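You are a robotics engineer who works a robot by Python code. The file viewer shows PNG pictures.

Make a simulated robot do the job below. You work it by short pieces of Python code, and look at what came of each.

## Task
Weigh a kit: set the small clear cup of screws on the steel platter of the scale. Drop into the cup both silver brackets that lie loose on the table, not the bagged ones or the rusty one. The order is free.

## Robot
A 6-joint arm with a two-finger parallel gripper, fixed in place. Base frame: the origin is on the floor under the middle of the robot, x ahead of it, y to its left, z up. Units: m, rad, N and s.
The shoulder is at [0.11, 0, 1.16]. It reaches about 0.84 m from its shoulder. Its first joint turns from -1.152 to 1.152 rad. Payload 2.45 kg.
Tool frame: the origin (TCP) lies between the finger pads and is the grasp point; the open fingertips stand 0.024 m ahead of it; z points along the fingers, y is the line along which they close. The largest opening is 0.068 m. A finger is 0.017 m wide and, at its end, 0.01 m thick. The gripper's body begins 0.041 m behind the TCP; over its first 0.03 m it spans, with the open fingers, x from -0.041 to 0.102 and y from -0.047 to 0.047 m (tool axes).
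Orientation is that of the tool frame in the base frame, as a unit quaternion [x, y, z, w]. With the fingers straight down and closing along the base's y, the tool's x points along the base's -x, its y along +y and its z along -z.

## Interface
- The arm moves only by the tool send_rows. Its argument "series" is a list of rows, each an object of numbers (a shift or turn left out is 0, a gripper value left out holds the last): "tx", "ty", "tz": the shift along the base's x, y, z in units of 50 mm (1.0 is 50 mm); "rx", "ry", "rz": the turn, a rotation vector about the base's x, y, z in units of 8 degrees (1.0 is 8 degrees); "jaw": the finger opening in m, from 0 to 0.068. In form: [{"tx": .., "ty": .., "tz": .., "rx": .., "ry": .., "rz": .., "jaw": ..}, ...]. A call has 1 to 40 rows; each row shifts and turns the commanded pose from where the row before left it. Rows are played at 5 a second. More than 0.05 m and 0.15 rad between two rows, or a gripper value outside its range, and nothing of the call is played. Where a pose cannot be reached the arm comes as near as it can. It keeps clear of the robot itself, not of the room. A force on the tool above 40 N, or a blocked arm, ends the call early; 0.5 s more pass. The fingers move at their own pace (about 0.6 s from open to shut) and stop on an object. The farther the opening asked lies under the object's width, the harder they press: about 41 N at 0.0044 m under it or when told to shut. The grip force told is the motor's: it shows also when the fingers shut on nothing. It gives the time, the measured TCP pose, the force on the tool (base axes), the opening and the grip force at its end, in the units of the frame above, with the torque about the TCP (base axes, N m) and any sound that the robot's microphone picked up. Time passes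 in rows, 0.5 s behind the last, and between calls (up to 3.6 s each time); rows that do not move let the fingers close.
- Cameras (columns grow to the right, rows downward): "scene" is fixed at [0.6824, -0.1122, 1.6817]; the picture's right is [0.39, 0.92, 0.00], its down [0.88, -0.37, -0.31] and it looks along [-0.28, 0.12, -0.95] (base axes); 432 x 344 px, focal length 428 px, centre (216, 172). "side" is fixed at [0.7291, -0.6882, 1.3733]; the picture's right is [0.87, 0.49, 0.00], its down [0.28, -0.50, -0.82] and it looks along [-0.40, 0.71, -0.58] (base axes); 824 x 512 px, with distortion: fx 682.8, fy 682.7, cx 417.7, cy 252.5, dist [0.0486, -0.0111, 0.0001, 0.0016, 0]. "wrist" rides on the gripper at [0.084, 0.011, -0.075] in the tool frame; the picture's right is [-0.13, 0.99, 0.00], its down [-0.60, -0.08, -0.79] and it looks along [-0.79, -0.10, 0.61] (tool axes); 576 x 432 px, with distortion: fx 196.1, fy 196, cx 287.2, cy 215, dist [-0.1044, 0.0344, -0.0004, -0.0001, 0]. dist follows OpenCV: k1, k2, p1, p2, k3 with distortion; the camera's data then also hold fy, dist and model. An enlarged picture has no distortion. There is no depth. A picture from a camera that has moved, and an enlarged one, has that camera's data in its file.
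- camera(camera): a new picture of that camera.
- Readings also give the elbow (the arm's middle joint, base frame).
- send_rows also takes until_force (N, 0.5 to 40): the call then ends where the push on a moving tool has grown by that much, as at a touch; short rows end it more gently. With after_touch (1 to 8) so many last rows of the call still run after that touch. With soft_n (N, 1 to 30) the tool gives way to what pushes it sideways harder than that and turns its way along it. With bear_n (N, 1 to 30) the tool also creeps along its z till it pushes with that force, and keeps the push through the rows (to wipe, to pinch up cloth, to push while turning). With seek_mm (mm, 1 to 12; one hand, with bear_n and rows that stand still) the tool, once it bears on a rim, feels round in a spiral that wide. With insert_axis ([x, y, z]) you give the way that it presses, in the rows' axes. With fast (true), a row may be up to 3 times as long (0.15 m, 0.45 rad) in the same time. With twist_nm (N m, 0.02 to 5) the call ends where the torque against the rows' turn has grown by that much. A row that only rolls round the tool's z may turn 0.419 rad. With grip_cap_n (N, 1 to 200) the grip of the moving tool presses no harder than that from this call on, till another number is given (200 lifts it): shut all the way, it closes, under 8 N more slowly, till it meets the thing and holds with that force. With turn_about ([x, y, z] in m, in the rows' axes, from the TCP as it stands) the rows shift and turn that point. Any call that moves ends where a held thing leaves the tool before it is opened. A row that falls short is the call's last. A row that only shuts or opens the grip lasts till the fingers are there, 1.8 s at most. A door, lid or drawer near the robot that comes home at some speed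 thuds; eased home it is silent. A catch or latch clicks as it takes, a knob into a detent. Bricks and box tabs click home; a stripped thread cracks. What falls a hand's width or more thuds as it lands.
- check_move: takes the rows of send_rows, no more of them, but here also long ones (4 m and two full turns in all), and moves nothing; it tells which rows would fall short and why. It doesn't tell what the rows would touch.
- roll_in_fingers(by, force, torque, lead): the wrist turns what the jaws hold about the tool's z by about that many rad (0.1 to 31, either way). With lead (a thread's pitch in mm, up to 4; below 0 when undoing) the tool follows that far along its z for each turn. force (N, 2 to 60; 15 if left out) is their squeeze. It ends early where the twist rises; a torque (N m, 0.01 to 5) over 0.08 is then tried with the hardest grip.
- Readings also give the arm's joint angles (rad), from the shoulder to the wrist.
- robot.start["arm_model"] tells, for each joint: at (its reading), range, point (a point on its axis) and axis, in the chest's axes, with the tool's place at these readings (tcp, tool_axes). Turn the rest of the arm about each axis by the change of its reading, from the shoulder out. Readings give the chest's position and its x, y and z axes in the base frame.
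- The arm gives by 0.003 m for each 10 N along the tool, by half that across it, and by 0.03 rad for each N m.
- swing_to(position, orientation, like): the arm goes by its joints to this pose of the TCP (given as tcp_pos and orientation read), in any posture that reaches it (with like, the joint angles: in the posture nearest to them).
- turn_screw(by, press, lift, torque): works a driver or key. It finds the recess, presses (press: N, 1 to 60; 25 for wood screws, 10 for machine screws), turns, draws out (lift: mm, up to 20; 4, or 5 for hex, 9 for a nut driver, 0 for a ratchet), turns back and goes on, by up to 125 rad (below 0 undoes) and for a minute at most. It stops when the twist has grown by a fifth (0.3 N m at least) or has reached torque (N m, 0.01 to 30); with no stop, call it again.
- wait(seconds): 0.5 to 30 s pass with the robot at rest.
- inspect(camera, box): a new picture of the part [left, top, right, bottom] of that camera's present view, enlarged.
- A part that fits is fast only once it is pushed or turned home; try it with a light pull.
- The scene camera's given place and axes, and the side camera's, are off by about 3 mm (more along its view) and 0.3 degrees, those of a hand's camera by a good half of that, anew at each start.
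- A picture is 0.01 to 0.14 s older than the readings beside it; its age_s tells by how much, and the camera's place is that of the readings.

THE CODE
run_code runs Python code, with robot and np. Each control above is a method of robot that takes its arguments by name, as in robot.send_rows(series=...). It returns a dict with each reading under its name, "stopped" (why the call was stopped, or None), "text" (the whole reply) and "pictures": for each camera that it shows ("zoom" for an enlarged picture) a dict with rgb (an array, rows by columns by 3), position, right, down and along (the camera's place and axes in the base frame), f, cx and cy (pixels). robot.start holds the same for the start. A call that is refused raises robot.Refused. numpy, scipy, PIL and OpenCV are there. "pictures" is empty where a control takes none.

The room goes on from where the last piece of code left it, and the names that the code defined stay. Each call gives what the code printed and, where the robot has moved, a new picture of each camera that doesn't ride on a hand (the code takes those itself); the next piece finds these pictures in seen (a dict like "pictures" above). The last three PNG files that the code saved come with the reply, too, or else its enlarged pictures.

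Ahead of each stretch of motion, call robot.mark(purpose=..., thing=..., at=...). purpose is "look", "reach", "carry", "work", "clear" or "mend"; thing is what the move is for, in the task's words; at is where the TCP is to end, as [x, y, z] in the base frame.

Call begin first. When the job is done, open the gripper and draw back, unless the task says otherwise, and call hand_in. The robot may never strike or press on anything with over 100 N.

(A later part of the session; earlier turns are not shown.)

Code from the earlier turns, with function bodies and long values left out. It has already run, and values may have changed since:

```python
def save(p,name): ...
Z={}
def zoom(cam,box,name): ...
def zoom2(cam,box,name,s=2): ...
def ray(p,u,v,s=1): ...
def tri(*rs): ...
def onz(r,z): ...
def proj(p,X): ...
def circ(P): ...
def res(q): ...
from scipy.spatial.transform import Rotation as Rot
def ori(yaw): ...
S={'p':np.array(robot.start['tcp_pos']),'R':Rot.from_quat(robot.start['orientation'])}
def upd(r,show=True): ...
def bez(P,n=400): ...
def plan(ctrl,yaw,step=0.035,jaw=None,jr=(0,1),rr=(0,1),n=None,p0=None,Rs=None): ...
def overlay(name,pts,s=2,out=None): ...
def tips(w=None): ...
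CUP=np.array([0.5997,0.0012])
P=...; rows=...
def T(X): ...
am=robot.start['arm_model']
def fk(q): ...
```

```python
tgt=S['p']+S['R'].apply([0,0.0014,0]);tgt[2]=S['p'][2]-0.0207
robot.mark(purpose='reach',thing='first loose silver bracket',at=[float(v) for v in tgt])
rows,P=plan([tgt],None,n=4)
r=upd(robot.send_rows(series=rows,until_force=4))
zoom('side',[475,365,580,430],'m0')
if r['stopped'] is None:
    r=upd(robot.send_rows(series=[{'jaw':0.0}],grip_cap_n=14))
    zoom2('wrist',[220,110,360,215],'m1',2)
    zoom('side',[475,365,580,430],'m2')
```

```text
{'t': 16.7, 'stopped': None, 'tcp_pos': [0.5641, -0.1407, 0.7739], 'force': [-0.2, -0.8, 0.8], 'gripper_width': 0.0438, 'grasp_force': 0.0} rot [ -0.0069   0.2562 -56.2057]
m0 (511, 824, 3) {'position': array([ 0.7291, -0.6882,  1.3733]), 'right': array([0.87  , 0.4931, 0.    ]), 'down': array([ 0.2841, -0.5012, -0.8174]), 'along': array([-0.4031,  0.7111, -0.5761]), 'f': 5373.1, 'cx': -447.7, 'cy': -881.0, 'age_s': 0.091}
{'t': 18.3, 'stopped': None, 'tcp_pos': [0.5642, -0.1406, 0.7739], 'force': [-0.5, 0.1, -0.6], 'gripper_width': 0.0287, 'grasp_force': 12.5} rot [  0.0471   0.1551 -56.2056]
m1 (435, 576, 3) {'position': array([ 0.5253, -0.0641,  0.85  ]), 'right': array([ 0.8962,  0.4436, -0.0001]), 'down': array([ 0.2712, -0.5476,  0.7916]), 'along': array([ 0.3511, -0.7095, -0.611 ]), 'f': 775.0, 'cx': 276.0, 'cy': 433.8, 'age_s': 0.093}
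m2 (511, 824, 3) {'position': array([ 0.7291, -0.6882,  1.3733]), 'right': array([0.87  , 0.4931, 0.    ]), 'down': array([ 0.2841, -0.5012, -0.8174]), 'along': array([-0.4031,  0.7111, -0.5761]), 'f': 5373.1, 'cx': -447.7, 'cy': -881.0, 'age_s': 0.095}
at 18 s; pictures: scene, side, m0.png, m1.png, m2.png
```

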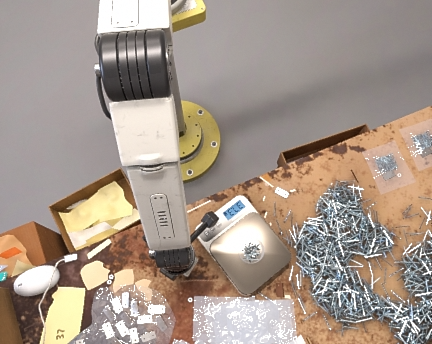

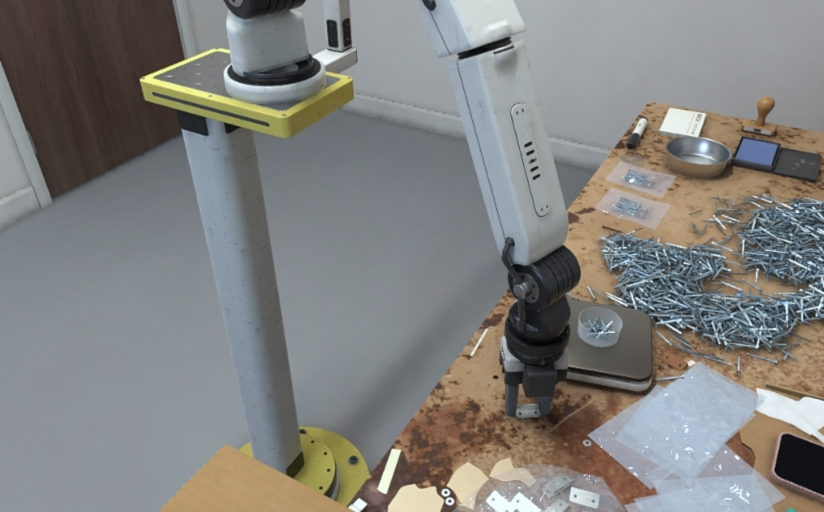

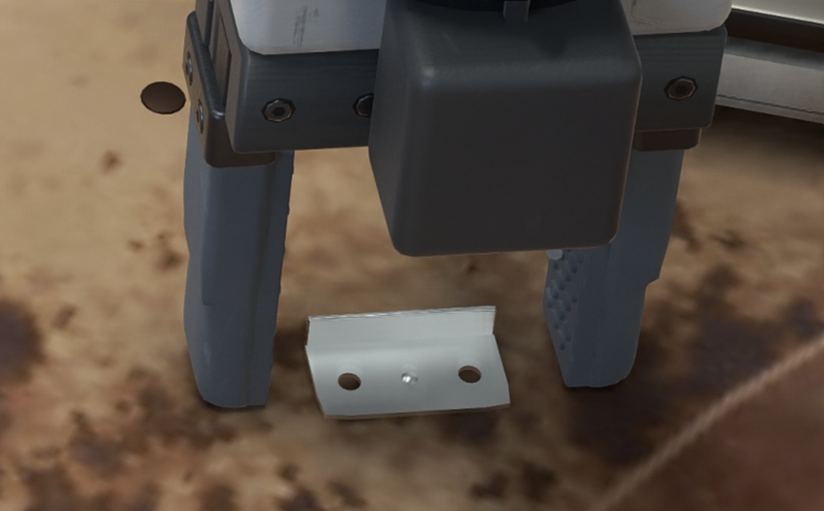

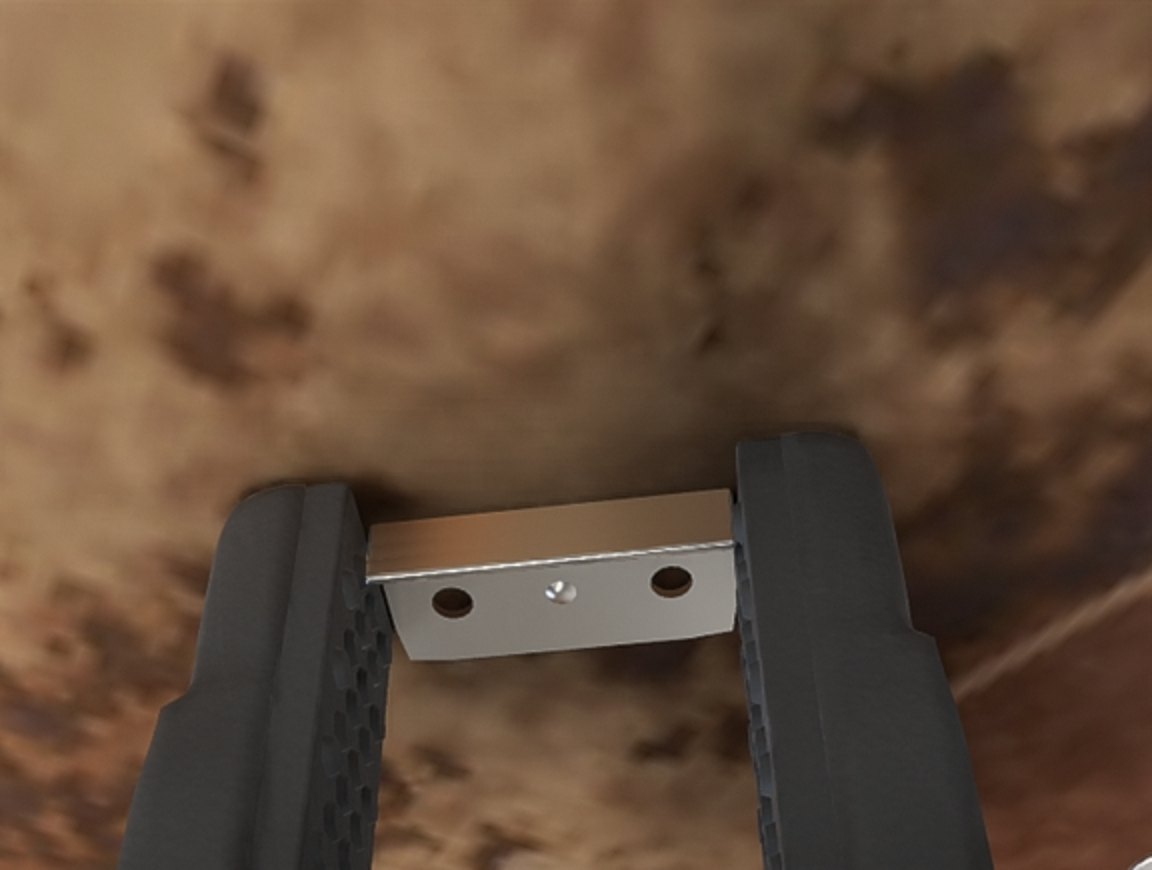

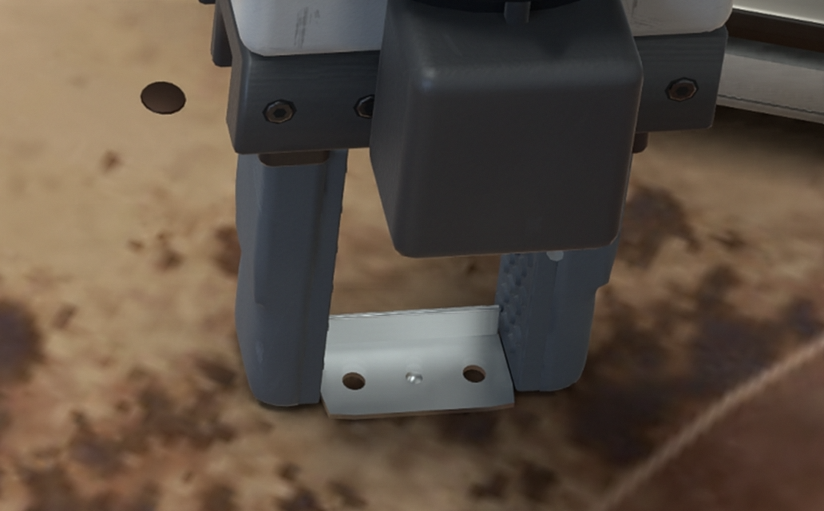

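```python
ZG=S['p'][2]
c=CUP+ori(-56).apply([-0.002,0,0])[:2]
robot.mark(purpose='carry',thing='first loose silver bracket, into the cup',at=[float(c[0]),float(c[1]),0.831])
p=S['p']
rows,P=plan([[p[0],p[1],0.85],[p[0]+0.004,p[1]+0.015,0.87],[c[0],c[1]-0.005,0.875],[c[0],c[1],0.86],[c[0],c[1],0.831]],None,step=0.026)
print(P)
r=upd(robot.send_rows(series=rows))
zoom2('wrist',[205,120,375,247],'n1',2)
zoom('side',[540,280,660,355],'n2')
```

```text
[[ 0.5642 -0.1406  0.7739]
 [ 0.5642 -0.1406  0.7776]
 [ 0.5643 -0.1403  0.788 ]
 [ 0.5647 -0.1389  0.8037]
 [ 0.5661 -0.1336  0.8229]
 [ 0.5695 -0.1207  0.8414]
 [ 0.575  -0.1003  0.8542]
 [ 0.5813 -0.0767  0.8612]
 [ 0.5876 -0.0529  0.8637]
 [ 0.5934 -0.0307  0.8623]
 [ 0.5981 -0.0123  0.8563]
 [ 0.6005 -0.0022  0.8449]
 [ 0.6008 -0.0005  0.8347]
 [ 0.6008 -0.0005  0.831 ]]
{'t': 21.2, 'stopped': None, 'tcp_pos': [0.5994, -0.0005, 0.8318], 'force': [0.9, -0.6, 0.0], 'gripper_width': 0.0287, 'grasp_force': 12.5} rot [  0.0471   0.1551 -56.2056]
n1 (435, 576, 3) {'position': array([0.5626, 0.0762, 0.9076]), 'right': array([0.8964, 0.4433, 0.0006]), 'down': array([ 0.2703, -0.5475,  0.792 ]), 'along': array([ 0.3515, -0.7097, -0.6105]), 'f': 637.8, 'cx': 277.9, 'cy': 325.2, 'age_s': 0.103}
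n2 (511, 824, 3) {'position': array([ 0.7291, -0.6882,  1.3733]), 'right': array([0.87  , 0.4931, 0.    ]), 'down': array([ 0.2841, -0.5012, -0.8174]), 'along': array([-0.4031,  0.7111, -0.5761]), 'f': 4660.2, 'cx': -824.6, 'cy': -186.5, 'age_s': 0.106}
at 21 s; pictures: scene, side, n1.png, n2.png
```

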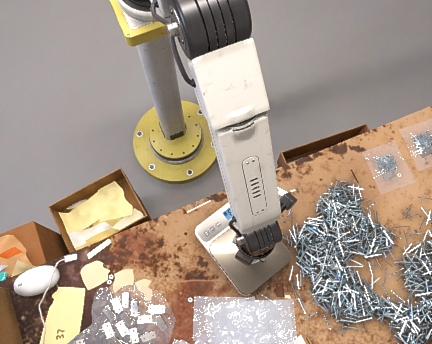

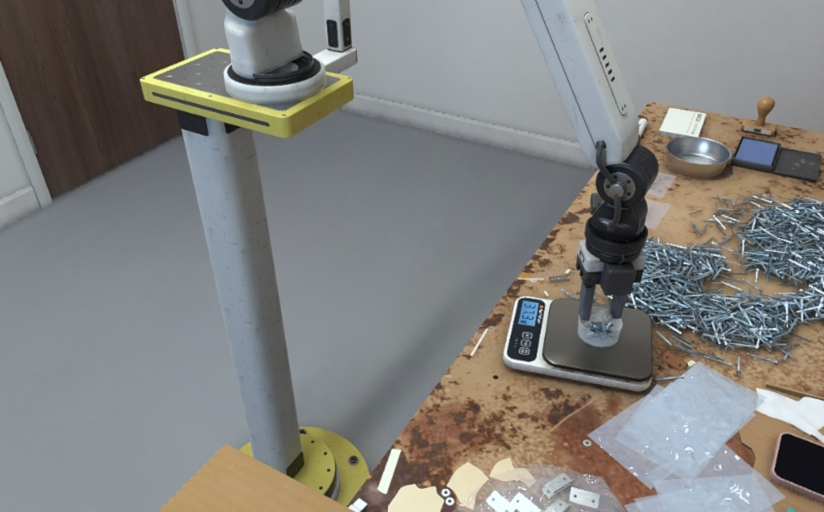

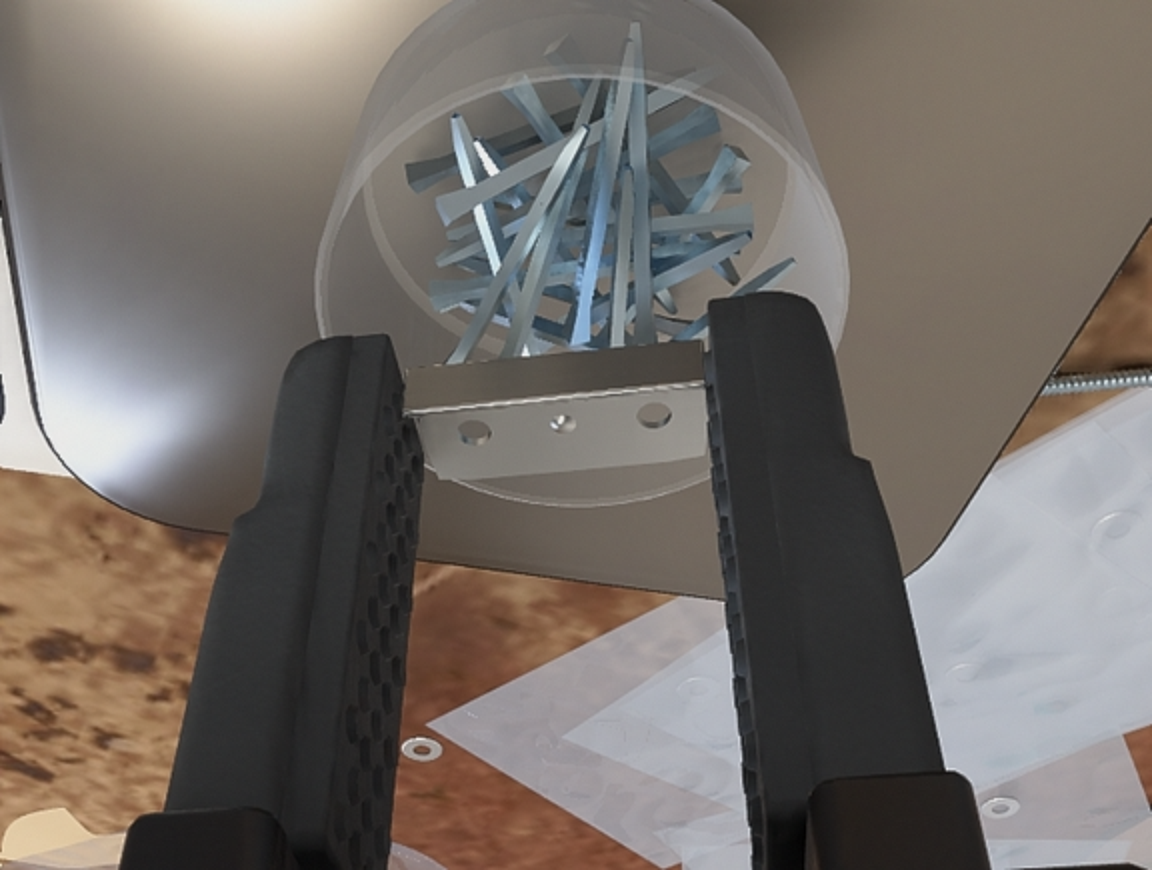

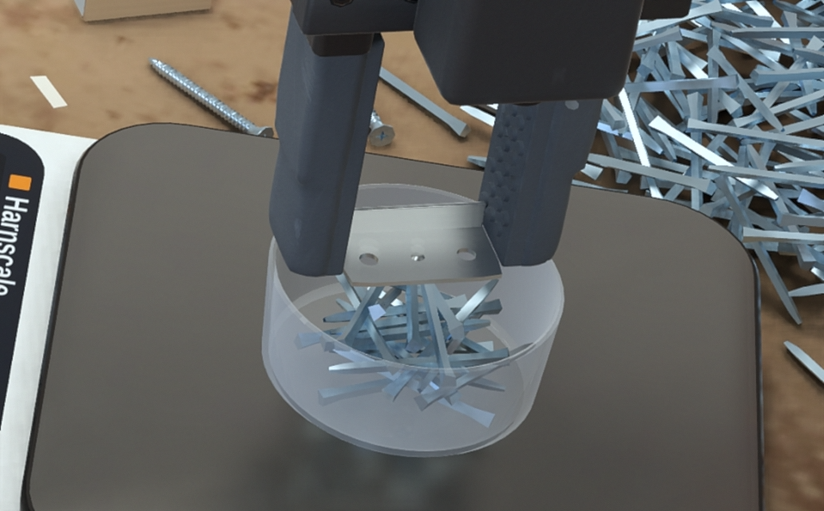

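```python
pts=[(315,280),(345,190),(420,112),(500,77),(590,64),(690,79),(780,130),(835,205),(849,275),(690,487),(580,507),(480,492)]
for z in (0.800,0.802,0.804):
    cc,rr,e=circ(np.array([onz(ray(Z['n1'],*q,2),z) for q in pts]));print(z,cc,rr,T(np.r_[cc,z]))
cc,rr,e=circ(np.array([onz(ray(Z['n1'],*q,2),0.802) for q in pts]))
if np.linalg.norm(cc-S['p'][:2])<0.006:
    robot.mark(purpose='clear',thing='first loose silver bracket, dropped into the cup',at=[float(v) for v in S['p']])
    r=upd(robot.send_rows(series=[{'jaw':0.044}]));print(r['text'])
    zoom2('wrist',[205,120,375,247],'o1',2)
    zoom('side',[500,280,660,380],'o2')
```

```text
0.8 [0.6022 0.0023] 0.027384903820366464 [ 0.6853  3.9119 31.8052]
0.802 [0.6015 0.0037] 0.026875890738193724 [ 2.2416  4.0649 29.8095]
0.804 [0.6008 0.0051] 0.026366877656025675 [ 3.7979  4.2178 27.8139]
{'t': 21.8, 'stopped': None, 'tcp_pos': [0.5994, -0.0004, 0.8318], 'force': [-0.3, 0.7, 0.4], 'gripper_width': 0.0436, 'grasp_force': 0.1} rot [  0.0471   0.1551 -56.2056]
t: 21.8
tcp_pos: [0.5994, -0.0004, 0.8318]
orientation: [0.471, 0.882, 0.001, -0.001]
force: [-0.3, 0.7, 0.4]
mean force: [0.08, -0.01, 0.07]
moment: [-0.01, -0.01, -0.01]
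gripper_width: 0.0436
grasp_force: 0.1
joint angles: [0.003, 1.059, 0.0, 1.55, 0.005, 0.534, 0.974]
elbow: [0.4027, -0.0002, 1.2896]
joints allow a turn about the tool's z of: [1.92, -4.014]
chest position: [0.1103, -0.0016, 1.1594]
chest axes: [[1.0, 0.0, 0.0], [0.0, 1.0, 0.0], [0.0, 0.0, 1.0]]
o1 (435, 576, 3) {'position': array([0.5626, 0.0762, 0.9075]), 'right': array([0.8963, 0.4434, 0.0006]), 'down': array([ 0.2703, -0.5474,  0.792 ]), 'along': array([ 0.3515, -0.7097, -0.6105]), 'f': 637.8, 'cx': 277.9, 'cy': 325.2, 'age_s': 0.095}
o2 (511, 824, 3) {'position': array([ 0.7291, -0.6882,  1.3733]), 'right': array([0.87  , 0.4931, 0.    ]), 'down': array([ 0.2841, -0.5012, -0.8174]), 'along': array([-0.4031,  0.7111, -0.5761]), 'f': 3495.1, 'cx': -413.3, 'cy': -139.8, 'age_s': 0.099}
at 23 s; pictures: scene, side, o1.png, o2.png
```

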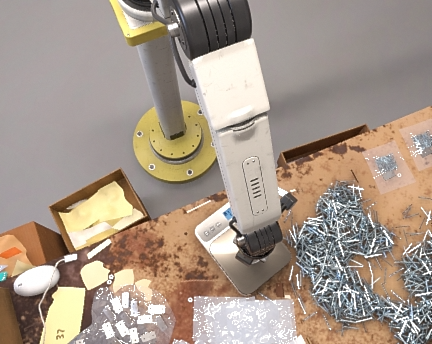

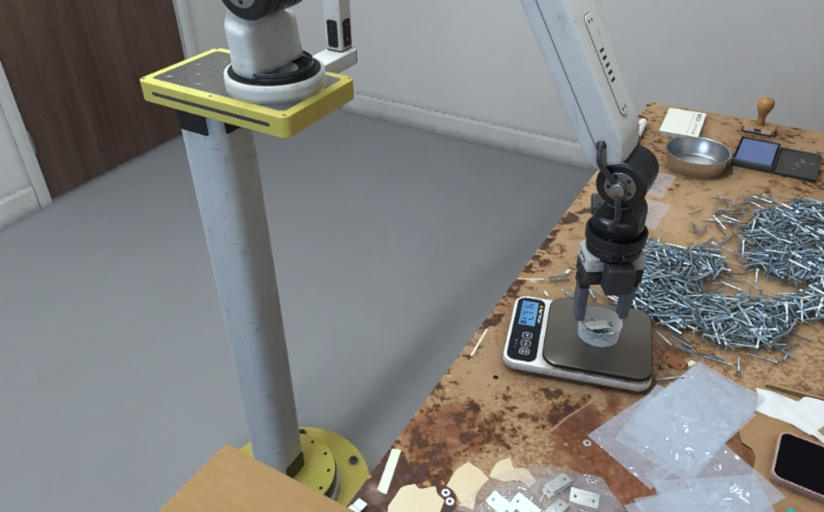

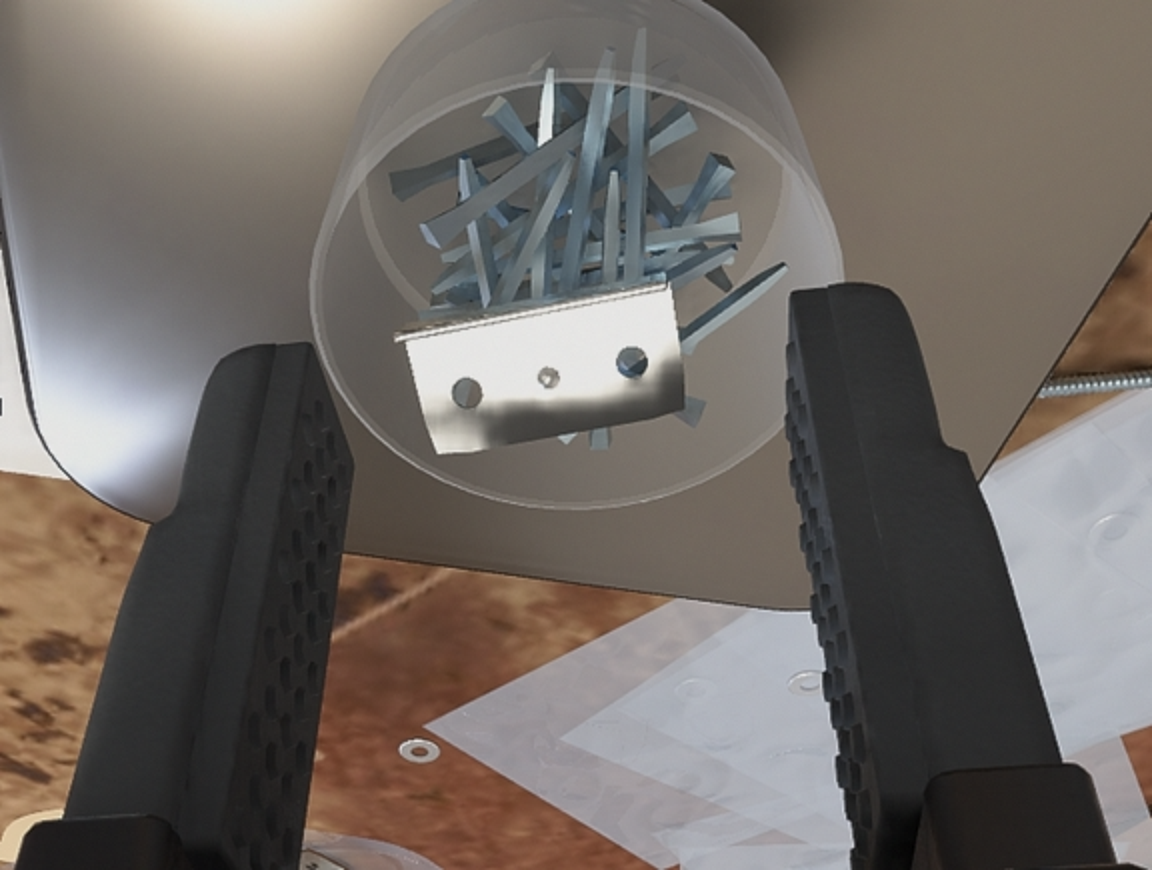

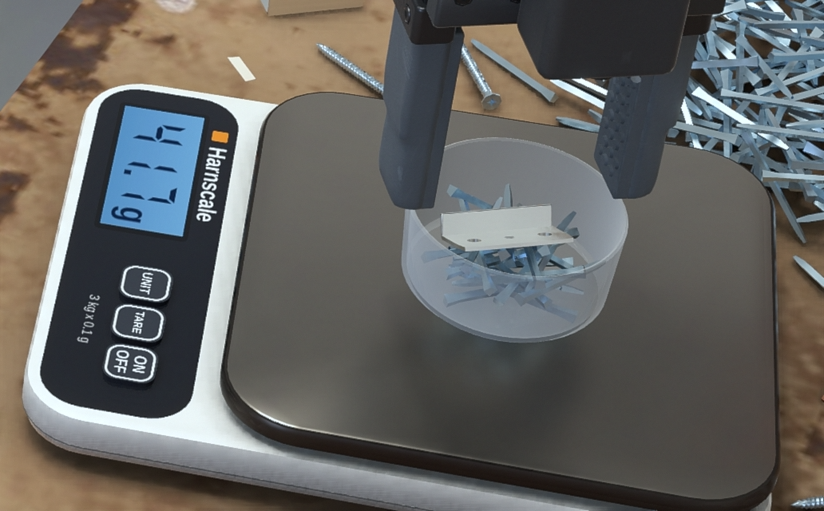

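```python
B=[0.5087,0.1214]
robot.mark(purpose='reach',thing='second loose silver bracket',at=[B[0],B[1],0.7745])
p=S['p']
rows,P=plan([[p[0],p[1],0.862],[0.575,0.035,0.865],[B[0]+0.005,B[1]-0.007,0.86],[B[0],B[1],0.84],[B[0],B[1],0.795]],-51.3,step=0.028)
print(P)
r=upd(robot.send_rows(series=rows))
zoom2('wrist',[220,110,360,215],'p1',2)
zoom('side',[510,240,610,302],'p2')
```

```text
[[ 0.5994 -0.0004  0.8318]
 [ 0.5991 -0.      0.8364]
 [ 0.5953  0.0054  0.847 ]
 [ 0.5851  0.0195  0.8546]
 [ 0.5712  0.0383  0.8577]
 [ 0.5555  0.0594  0.8572]
 [ 0.5393  0.0809  0.8533]
 [ 0.5244  0.1007  0.8448]
 [ 0.5134  0.1151  0.8301]
 [ 0.5093  0.1205  0.8124]
 [ 0.5087  0.1214  0.7997]
 [ 0.5087  0.1214  0.795 ]]
{'t': 25.2, 'stopped': None, 'tcp_pos': [0.5101, 0.1198, 0.7951], 'force': [0.6, 0.2, 0.3], 'gripper_width': 0.0436, 'grasp_force': 0.1} rot [ -0.3057   0.108  -51.0798]
p1 (435, 576, 3) {'position': array([0.4659, 0.1939, 0.8715]), 'right': array([ 0.8536,  0.5209, -0.0042]), 'down': array([ 0.3212, -0.5199,  0.7915]), 'along': array([ 0.4102, -0.6769, -0.6111]), 'f': 775.0, 'cx': 276.0, 'cy': 433.8, 'age_s': 0.114}
p2 (511, 824, 3) {'position': array([ 0.7291, -0.6882,  1.3733]), 'right': array([0.87  , 0.4931, 0.    ]), 'down': array([ 0.2841, -0.5012, -0.8174]), 'along': array([-0.4031,  0.7111, -0.5761]), 'f': 5632.3, 'cx': -757.4, 'cy': 103.1, 'age_s': 0.117}
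at 26 s; pictures: scene, side, p1.png, p2.png
```

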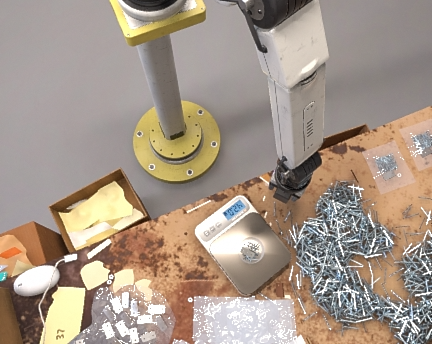

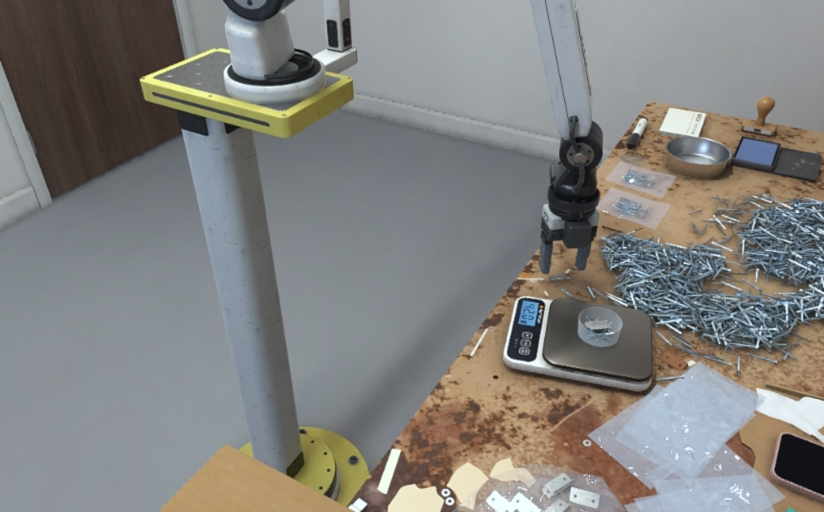

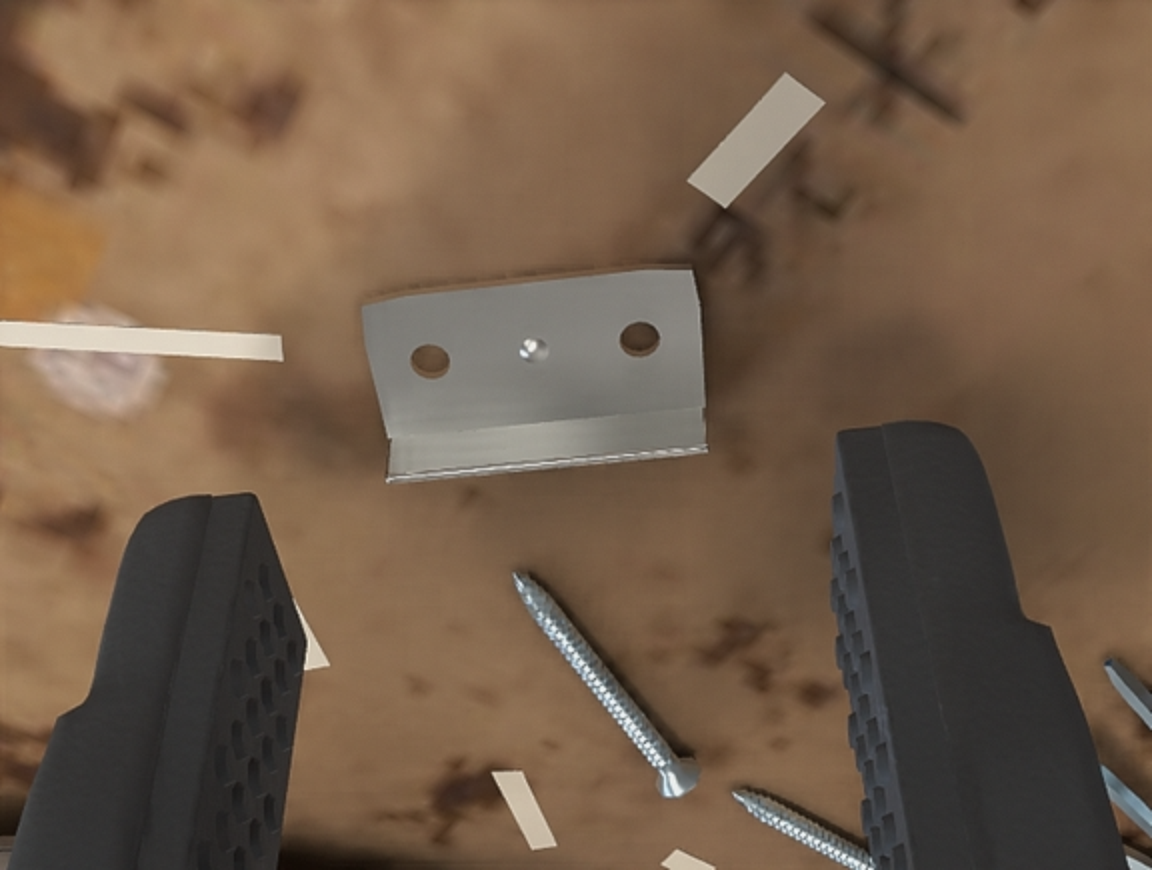

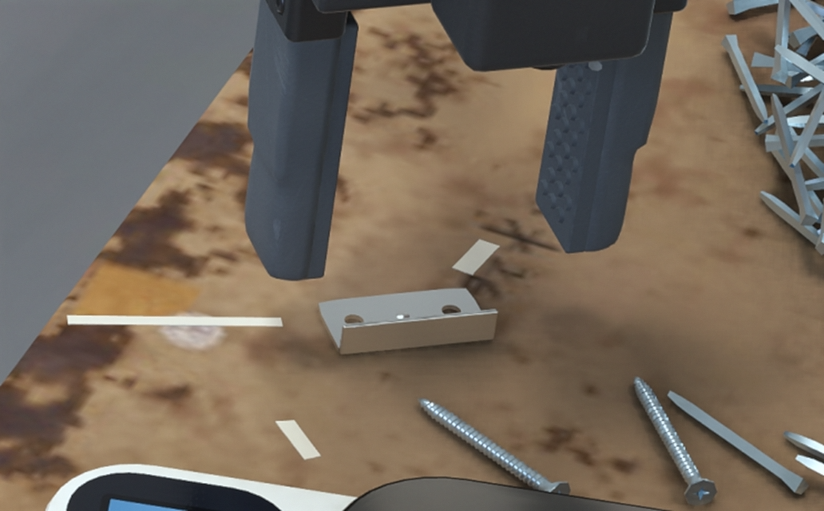

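```python
for n,a,b in [('hole1',(430,362),(353,319)),('hole2',(640,339),(451,309)),('ft1',(387,482),(343,326)),('ft2',(708,450),(496,311)),('e1',(362,304),(319,302)),('e2',(693,268),(467,288)),('tipL -x',(306,635),(323,277)),('tipR +x',(837,433),(537,205)),('screw tip',(517,575),(422,402))]:
    X,e=tri(ray(Z['p1'],*a,2),ray(Z['p2'],*b));print(n,X,e,T(X))
print(fk(S['r']['joint angles']))
zoom('side',[500,280,660,380],'p3')
zoom2('scene',[220,225,286,278],'p4',2)
for n,a,b in [('ft1',(395,336),(441,214)),('ft2',(665,283),(551,206)),('e1',(438,453),(467,250)),('e2',(683,410),(575,241)),('screwhead',(430,235),(455,190))]:
    print(n,*tri(ray(Z['o1'],*a,2),ray(Z['o2'],*b)))
```

```text
hole1 [0.501  0.1188 0.7514] [0.0023, 0.0023] [ 4.8349 -7.4852 43.7459]
hole2 [0.5157 0.1303 0.7512] [0.0022, 0.0022] [ 4.6293 11.1908 43.8702]
ft1 [0.5021 0.1089 0.7568] [0.0023, 0.0023] [ -3.5099 -12.8507  38.3448]
ft2 [0.525  0.1268 0.7564] [0.002, 0.002] [-3.9382 16.202  38.5935]
e1 [0.4935 0.1208 0.7513] [0.0025, 0.0025] [ 11.1163 -12.0304  43.8847]
e2 [0.5159 0.1382 0.7508] [0.0023, 0.0023] [10.6135 16.3193 44.2159]
tipL -x [0.4992 0.1014 0.7718] [0.0025, 0.0025] [ -7.5073 -19.8839  23.3965]
tipR +x [0.5256 0.1418 0.7706] [0.002, 0.002] [ 7.3299 26.0013 24.3282]
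screw tip [0.5203 0.1013 0.7515] [0.0024, 0.0024] [-20.9038  -3.4205  43.613 ]
[0.5105 0.1199 0.7947]
p3 (511, 824, 3) {'position': array([ 0.7291, -0.6882,  1.3733]), 'right': array([0.87  , 0.4931, 0.    ]), 'down': array([ 0.2841, -0.5012, -0.8174]), 'along': array([-0.4031,  0.7111, -0.5761]), 'f': 3495.1, 'cx': -413.3, 'cy': -139.8, 'age_s': 0.117}
p4 (344, 432, 3) {'position': array([ 0.6824, -0.1122,  1.6817]), 'right': array([0.3855, 0.9227, 0.    ]), 'down': array([ 0.8778, -0.3667, -0.3081]), 'along': array([-0.2843,  0.1188, -0.9514]), 'f': 2775.5, 'cx': -24.2, 'cy': -344.0, 'age_s': 0.095}
ft1 [ 0.5869 -0.0082  0.7993] [0.0013, 0.0013]
ft2 [0.6097 0.0094 0.798 ] [0.0014, 0.0014]
e1 [ 0.597  -0.0202  0.801 ] [0.0015, 0.0015]
e2 [ 0.6191 -0.0031  0.8   ] [0.0014, 0.0014]
screwhead [0.5863 0.004  0.7979] [0.0017, 0.0017]
at 26 s; pictures: p3.png, p4.png
```

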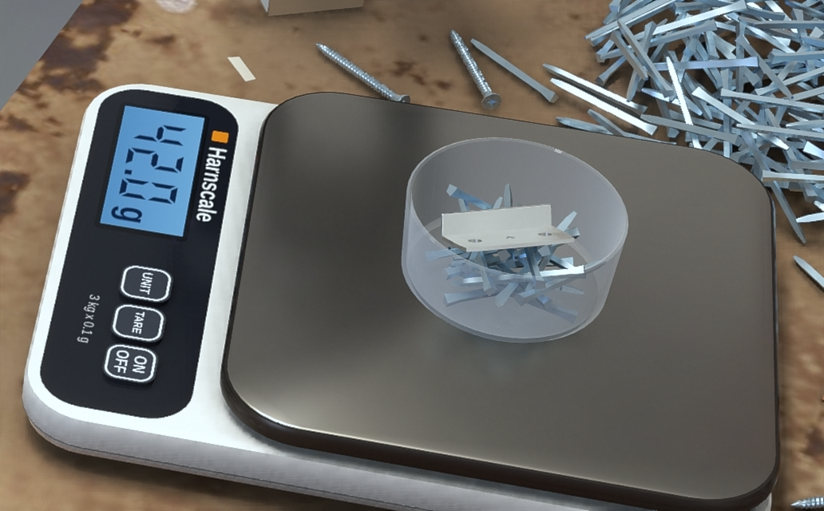

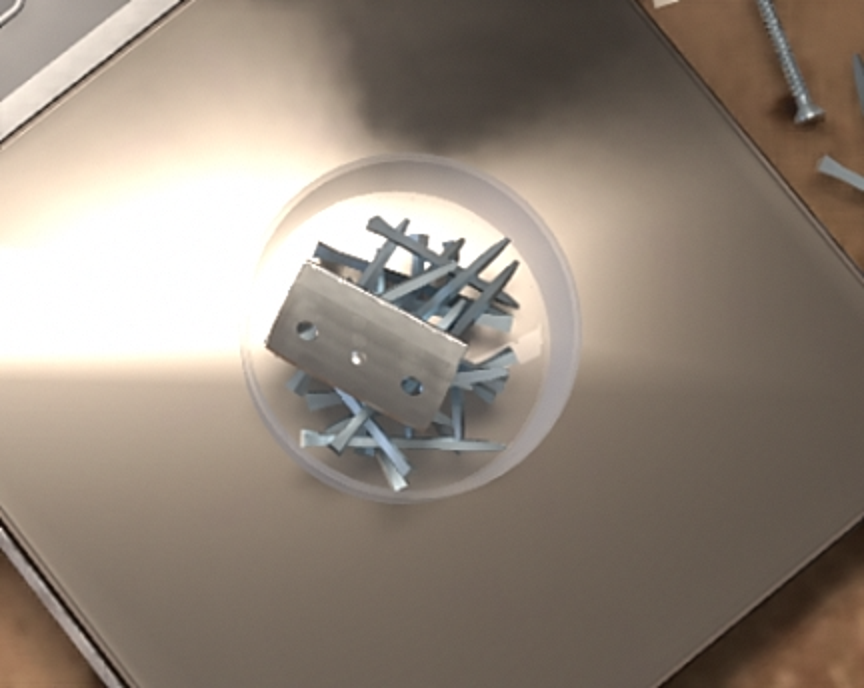

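```python
tgt=S['p']+S['R'].apply([0,-0.0012,0.0199])
robot.mark(purpose='reach',thing='second loose silver bracket',at=[float(v) for v in tgt])
rows,P=plan([tgt],None,n=4)
r=upd(robot.send_rows(series=rows,until_force=4))
if r['stopped'] is None:
    r=upd(robot.send_rows(series=[{'jaw':0.0}],grip_cap_n=14))
zoom2('wrist',[220,110,360,215],'q1',2)
zoom('side',[510,240,610,302],'q2')
```

```text
{'t': 27.0, 'stopped': None, 'tcp_pos': [0.5084, 0.1191, 0.7745], 'force': [-0.1, 0.0, 1.3], 'gripper_width': 0.0436, 'grasp_force': 0.2} rot [ -0.2023   0.1574 -51.0797]
{'t': 28.9, 'stopped': None, 'tcp_pos': [0.5083, 0.1189, 0.7744], 'force': [-0.3, -0.6, -1.6], 'gripper_width': 0.0283, 'grasp_force': 11.8} rot [ -0.3057   0.108  -51.0798]
q1 (435, 576, 3) {'position': array([0.4633, 0.1923, 0.8521]), 'right': array([ 0.8534,  0.5213, -0.0031]), 'down': array([ 0.3207, -0.5201,  0.7917]), 'along': array([ 0.411 , -0.6765, -0.611 ]), 'f': 775.0, 'cx': 276.0, 'cy': 433.8, 'age_s': 0.09}
q2 (511, 824, 3) {'position': array([ 0.7291, -0.6882,  1.3733]), 'right': array([0.87  , 0.4931, 0.    ]), 'down': array([ 0.2841, -0.5012, -0.8174]), 'along': array([-0.4031,  0.7111, -0.5761]), 'f': 5632.3, 'cx': -757.4, 'cy': 103.1, 'age_s': 0.092}
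at 29 s; pictures: scene, side, q1.png, q2.png
```

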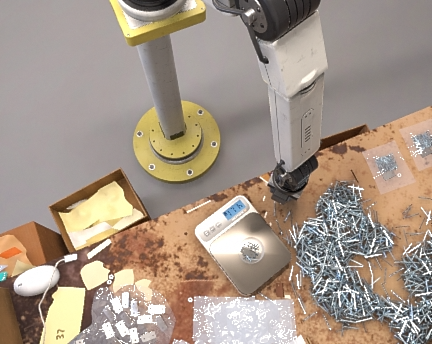

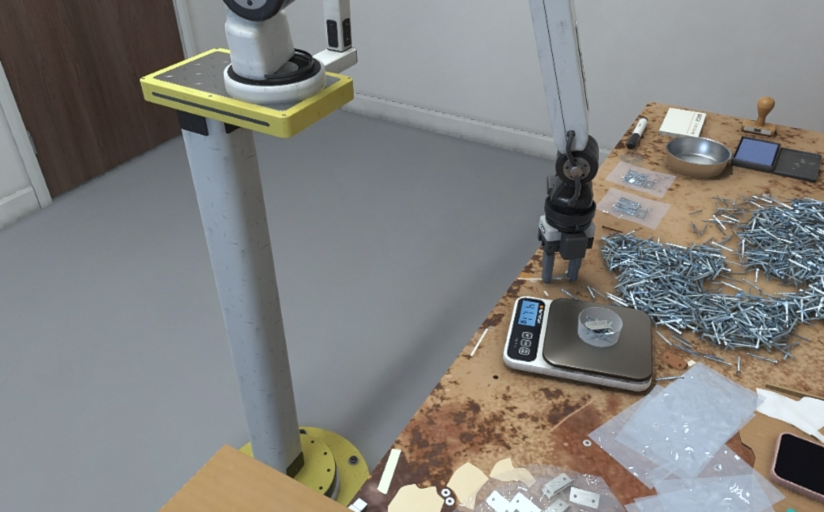

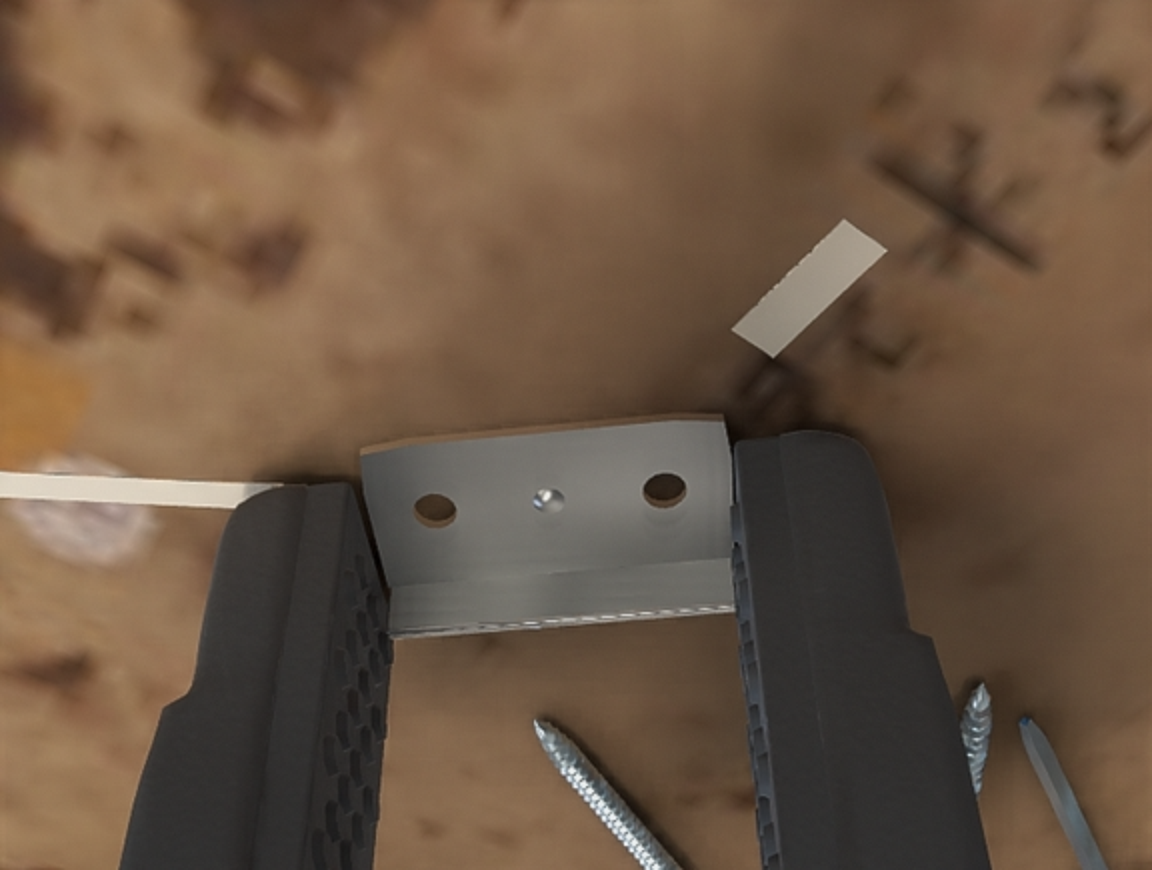

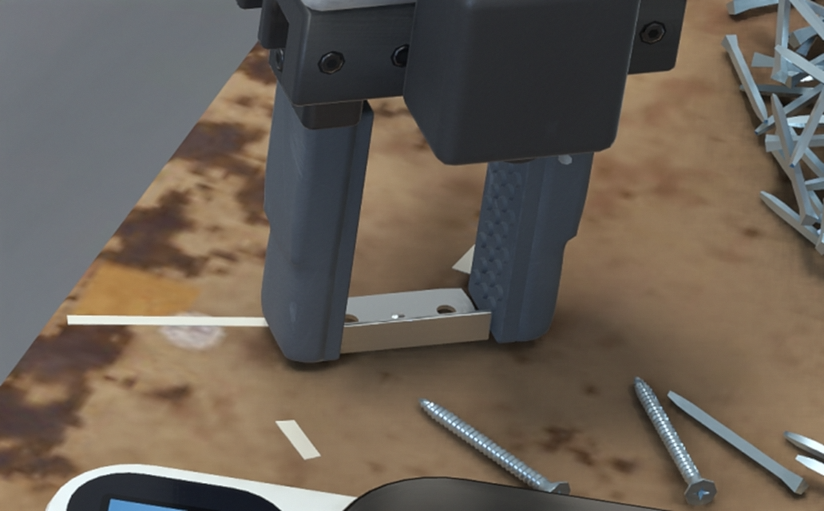

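```python
CUP=np.array([0.6005,0.0024])
c=CUP+ori(-51.2).apply([0.0058,0,0])[:2]
robot.mark(purpose='carry',thing='second loose silver bracket, into the cup',at=[float(c[0]),float(c[1]),0.830])
p=S['p']
rows,P=plan([[p[0],p[1],0.85],[p[0]+0.009,p[1]-0.011,0.87],[c[0]-0.003,c[1]+0.004,0.872],[c[0],c[1],0.858],[c[0],c[1],0.830]],None,step=0.026)
print(P[-1])
r=upd(robot.send_rows(series=rows))
zoom2('wrist',[205,120,375,247],'r1',2)
zoom('side',[540,280,660,355],'r2')
```

```text
[0.5969 0.0069 0.83  ]
{'t': 31.9, 'stopped': None, 'tcp_pos': [0.5961, 0.0064, 0.8308], 'force': [-0.2, 0.8, -0.2], 'gripper_width': 0.0283, 'grasp_force': 11.1} rot [ -0.2023   0.1574 -51.0797]
r1 (435, 576, 3) {'position': array([0.5533, 0.08  , 0.9069]), 'right': array([ 0.8534,  0.5211, -0.0038]), 'down': array([ 0.3208, -0.5195,  0.7919]), 'along': array([ 0.4107, -0.6771, -0.6105]), 'f': 637.8, 'cx': 277.9, 'cy': 325.2, 'age_s': 0.091}
r2 (511, 824, 3) {'position': array([ 0.7291, -0.6882,  1.3733]), 'right': array([0.87  , 0.4931, 0.    ]), 'down': array([ 0.2841, -0.5012, -0.8174]), 'along': array([-0.4031,  0.7111, -0.5761]), 'f': 4660.2, 'cx': -824.6, 'cy': -186.5, 'age_s': 0.096}
at 34 s; pictures: scene, side, r1.png, r2.png
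```

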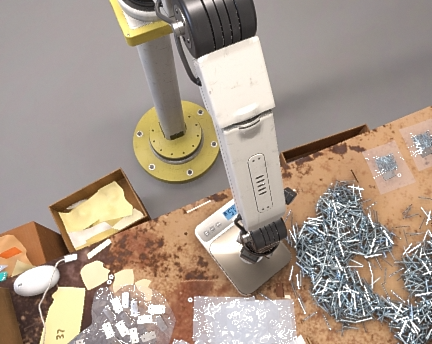

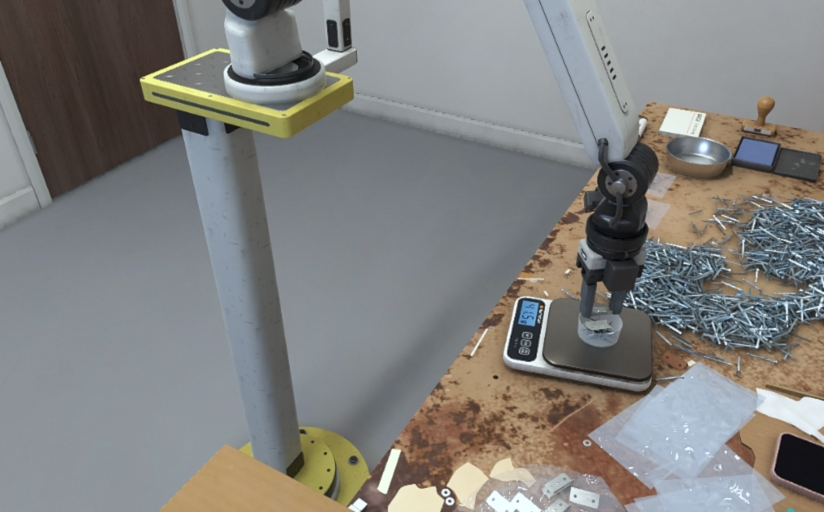

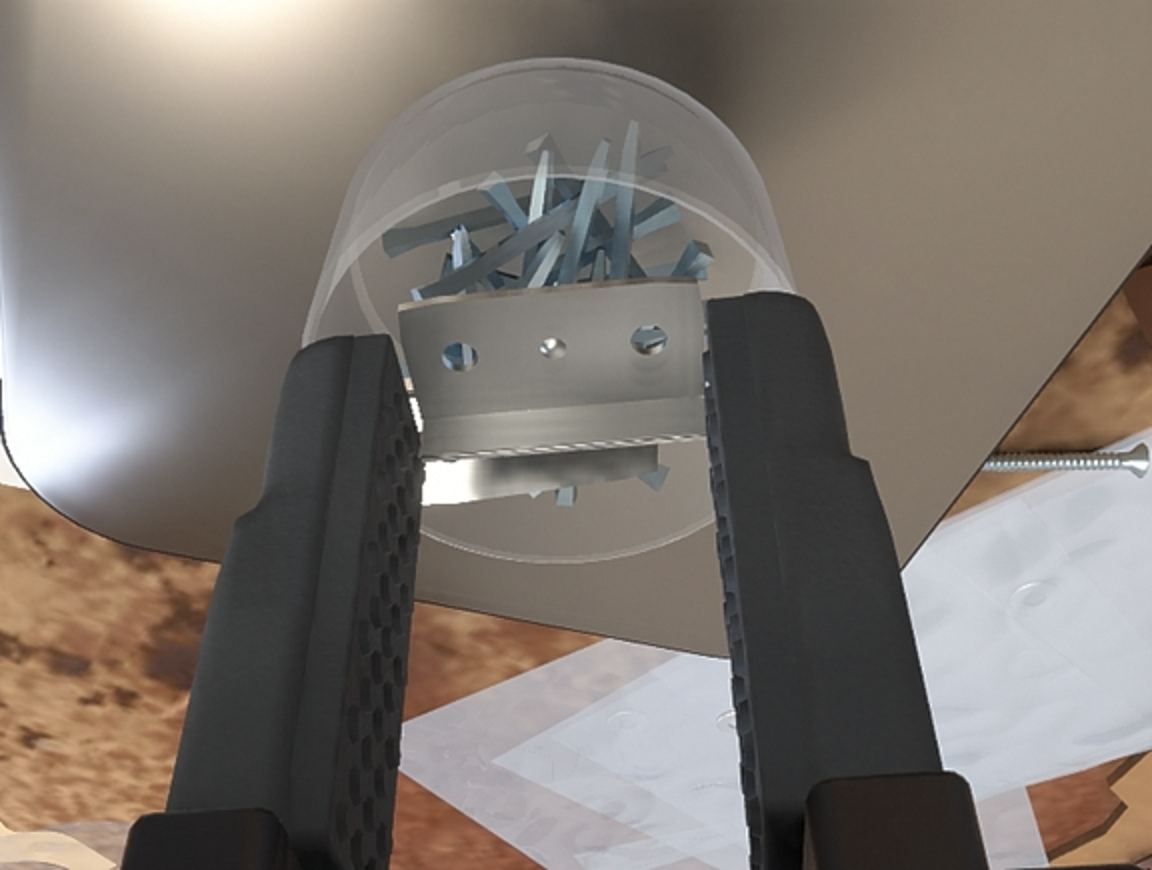

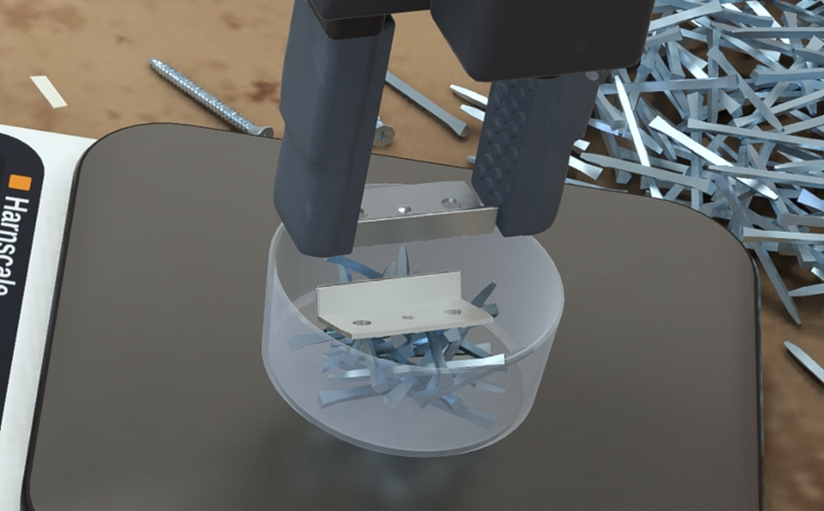

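```python
pts=[(305,335),(350,250),(440,187),(555,166),(660,181),(750,232),(790,285),(700,527),(630,555),(550,564),(470,553),(425,533)]
for z in (0.801,0.802,0.803):
    cc,rr,e=circ(np.array([onz(ray(Z['r1'],*q,2),z) for q in pts]));print(z,cc,rr,T(np.r_[cc,z]))
cc,rr,e=circ(np.array([onz(ray(Z['r1'],*q,2),0.8025) for q in pts]))
ds=[]
for q in [(398,308),(697,281)]:
    X=onz(ray(Z['r1'],*q,2),0.807);ds.append(np.linalg.norm(X[:2]-cc));print(T(X),ds[-1])
print(tri(ray(Z['r1'],697,281,2),ray(Z['r2'],464,181)))
if max(ds)<0.0245:
    robot.mark(purpose='clear',thing='second loose silver bracket, dropped into the cup',at=[float(v) for v in S['p']])
    r=upd(robot.send_rows(series=[{'jaw':0.044}]));print(r['text'])
    zoom2('wrist',[205,120,375,247],'u1',2)
    zoom('side',[500,280,660,380],'u2')
```

```text
0.801 [0.6011 0.0011] 0.027220079396341447 [-7.3028  0.6581 29.7779]
0.802 [0.6006 0.0019] 0.02696304370798893 [-6.4372  0.7715 28.7799]
0.803 [0.6002 0.0026] 0.02670600801963894 [-5.5716  0.885  27.7818]
[ 10.5456 -12.2559  23.8725] 0.021077973303592835
[ 9.9724 16.0851 23.7709] 0.02209340593703064
(array([0.6038, 0.0247, 0.8072]), [0.0017, 0.0017])
{'t': 34.7, 'stopped': None, 'tcp_pos': [0.596, 0.0063, 0.8309], 'force': [0.9, 0.5, 0.2], 'gripper_width': 0.0444, 'grasp_force': 0.1} rot [ -0.3057   0.108  -51.0798]
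t: 34.7
tcp_pos: [0.596, 0.0063, 0.8309]
orientation: [0.431, 0.902, -0.002, -0.002]
force: [0.9, 0.5, 0.2]
mean force: [0.16, -0.35, 0.17]
moment: [0.0, 0.01, 0.01]
gripper_width: 0.0444
grasp_force: 0.1
joint angles: [-0.016, 1.058, 0.0, 1.557, -0.003, 0.531, 0.909]
elbow: [0.3963, 0.005, 1.29]
joints allow a turn about the tool's z of: [2.094, -3.84]
chest position: [0.1103, -0.0016, 1.1594]
chest axes: [[1.0, 0.0, 0.0], [0.0, 1.0, 0.0], [0.0, 0.0, 1.0]]
u1 (435, 576, 3) {'position': array([0.5533, 0.0801, 0.9071]), 'right': array([ 0.8535,  0.5211, -0.0039]), 'down': array([ 0.3208, -0.5196,  0.7919]), 'along': array([ 0.4106, -0.6771, -0.6106]), 'f': 637.8, 'cx': 277.9, 'cy': 325.2, 'age_s': 0.105}
u2 (511, 824, 3) {'position': array([ 0.7291, -0.6882,  1.3733]), 'right': array([0.87  , 0.4931, 0.    ]), 'down': array([ 0.2841, -0.5012, -0.8174]), 'along': array([-0.4031,  0.7111, -0.5761]), 'f': 3495.1, 'cx': -413.3, 'cy': -139.8, 'age_s': 0.109}
at 36 s; pictures: scene, side, u1.png, u2.png
```

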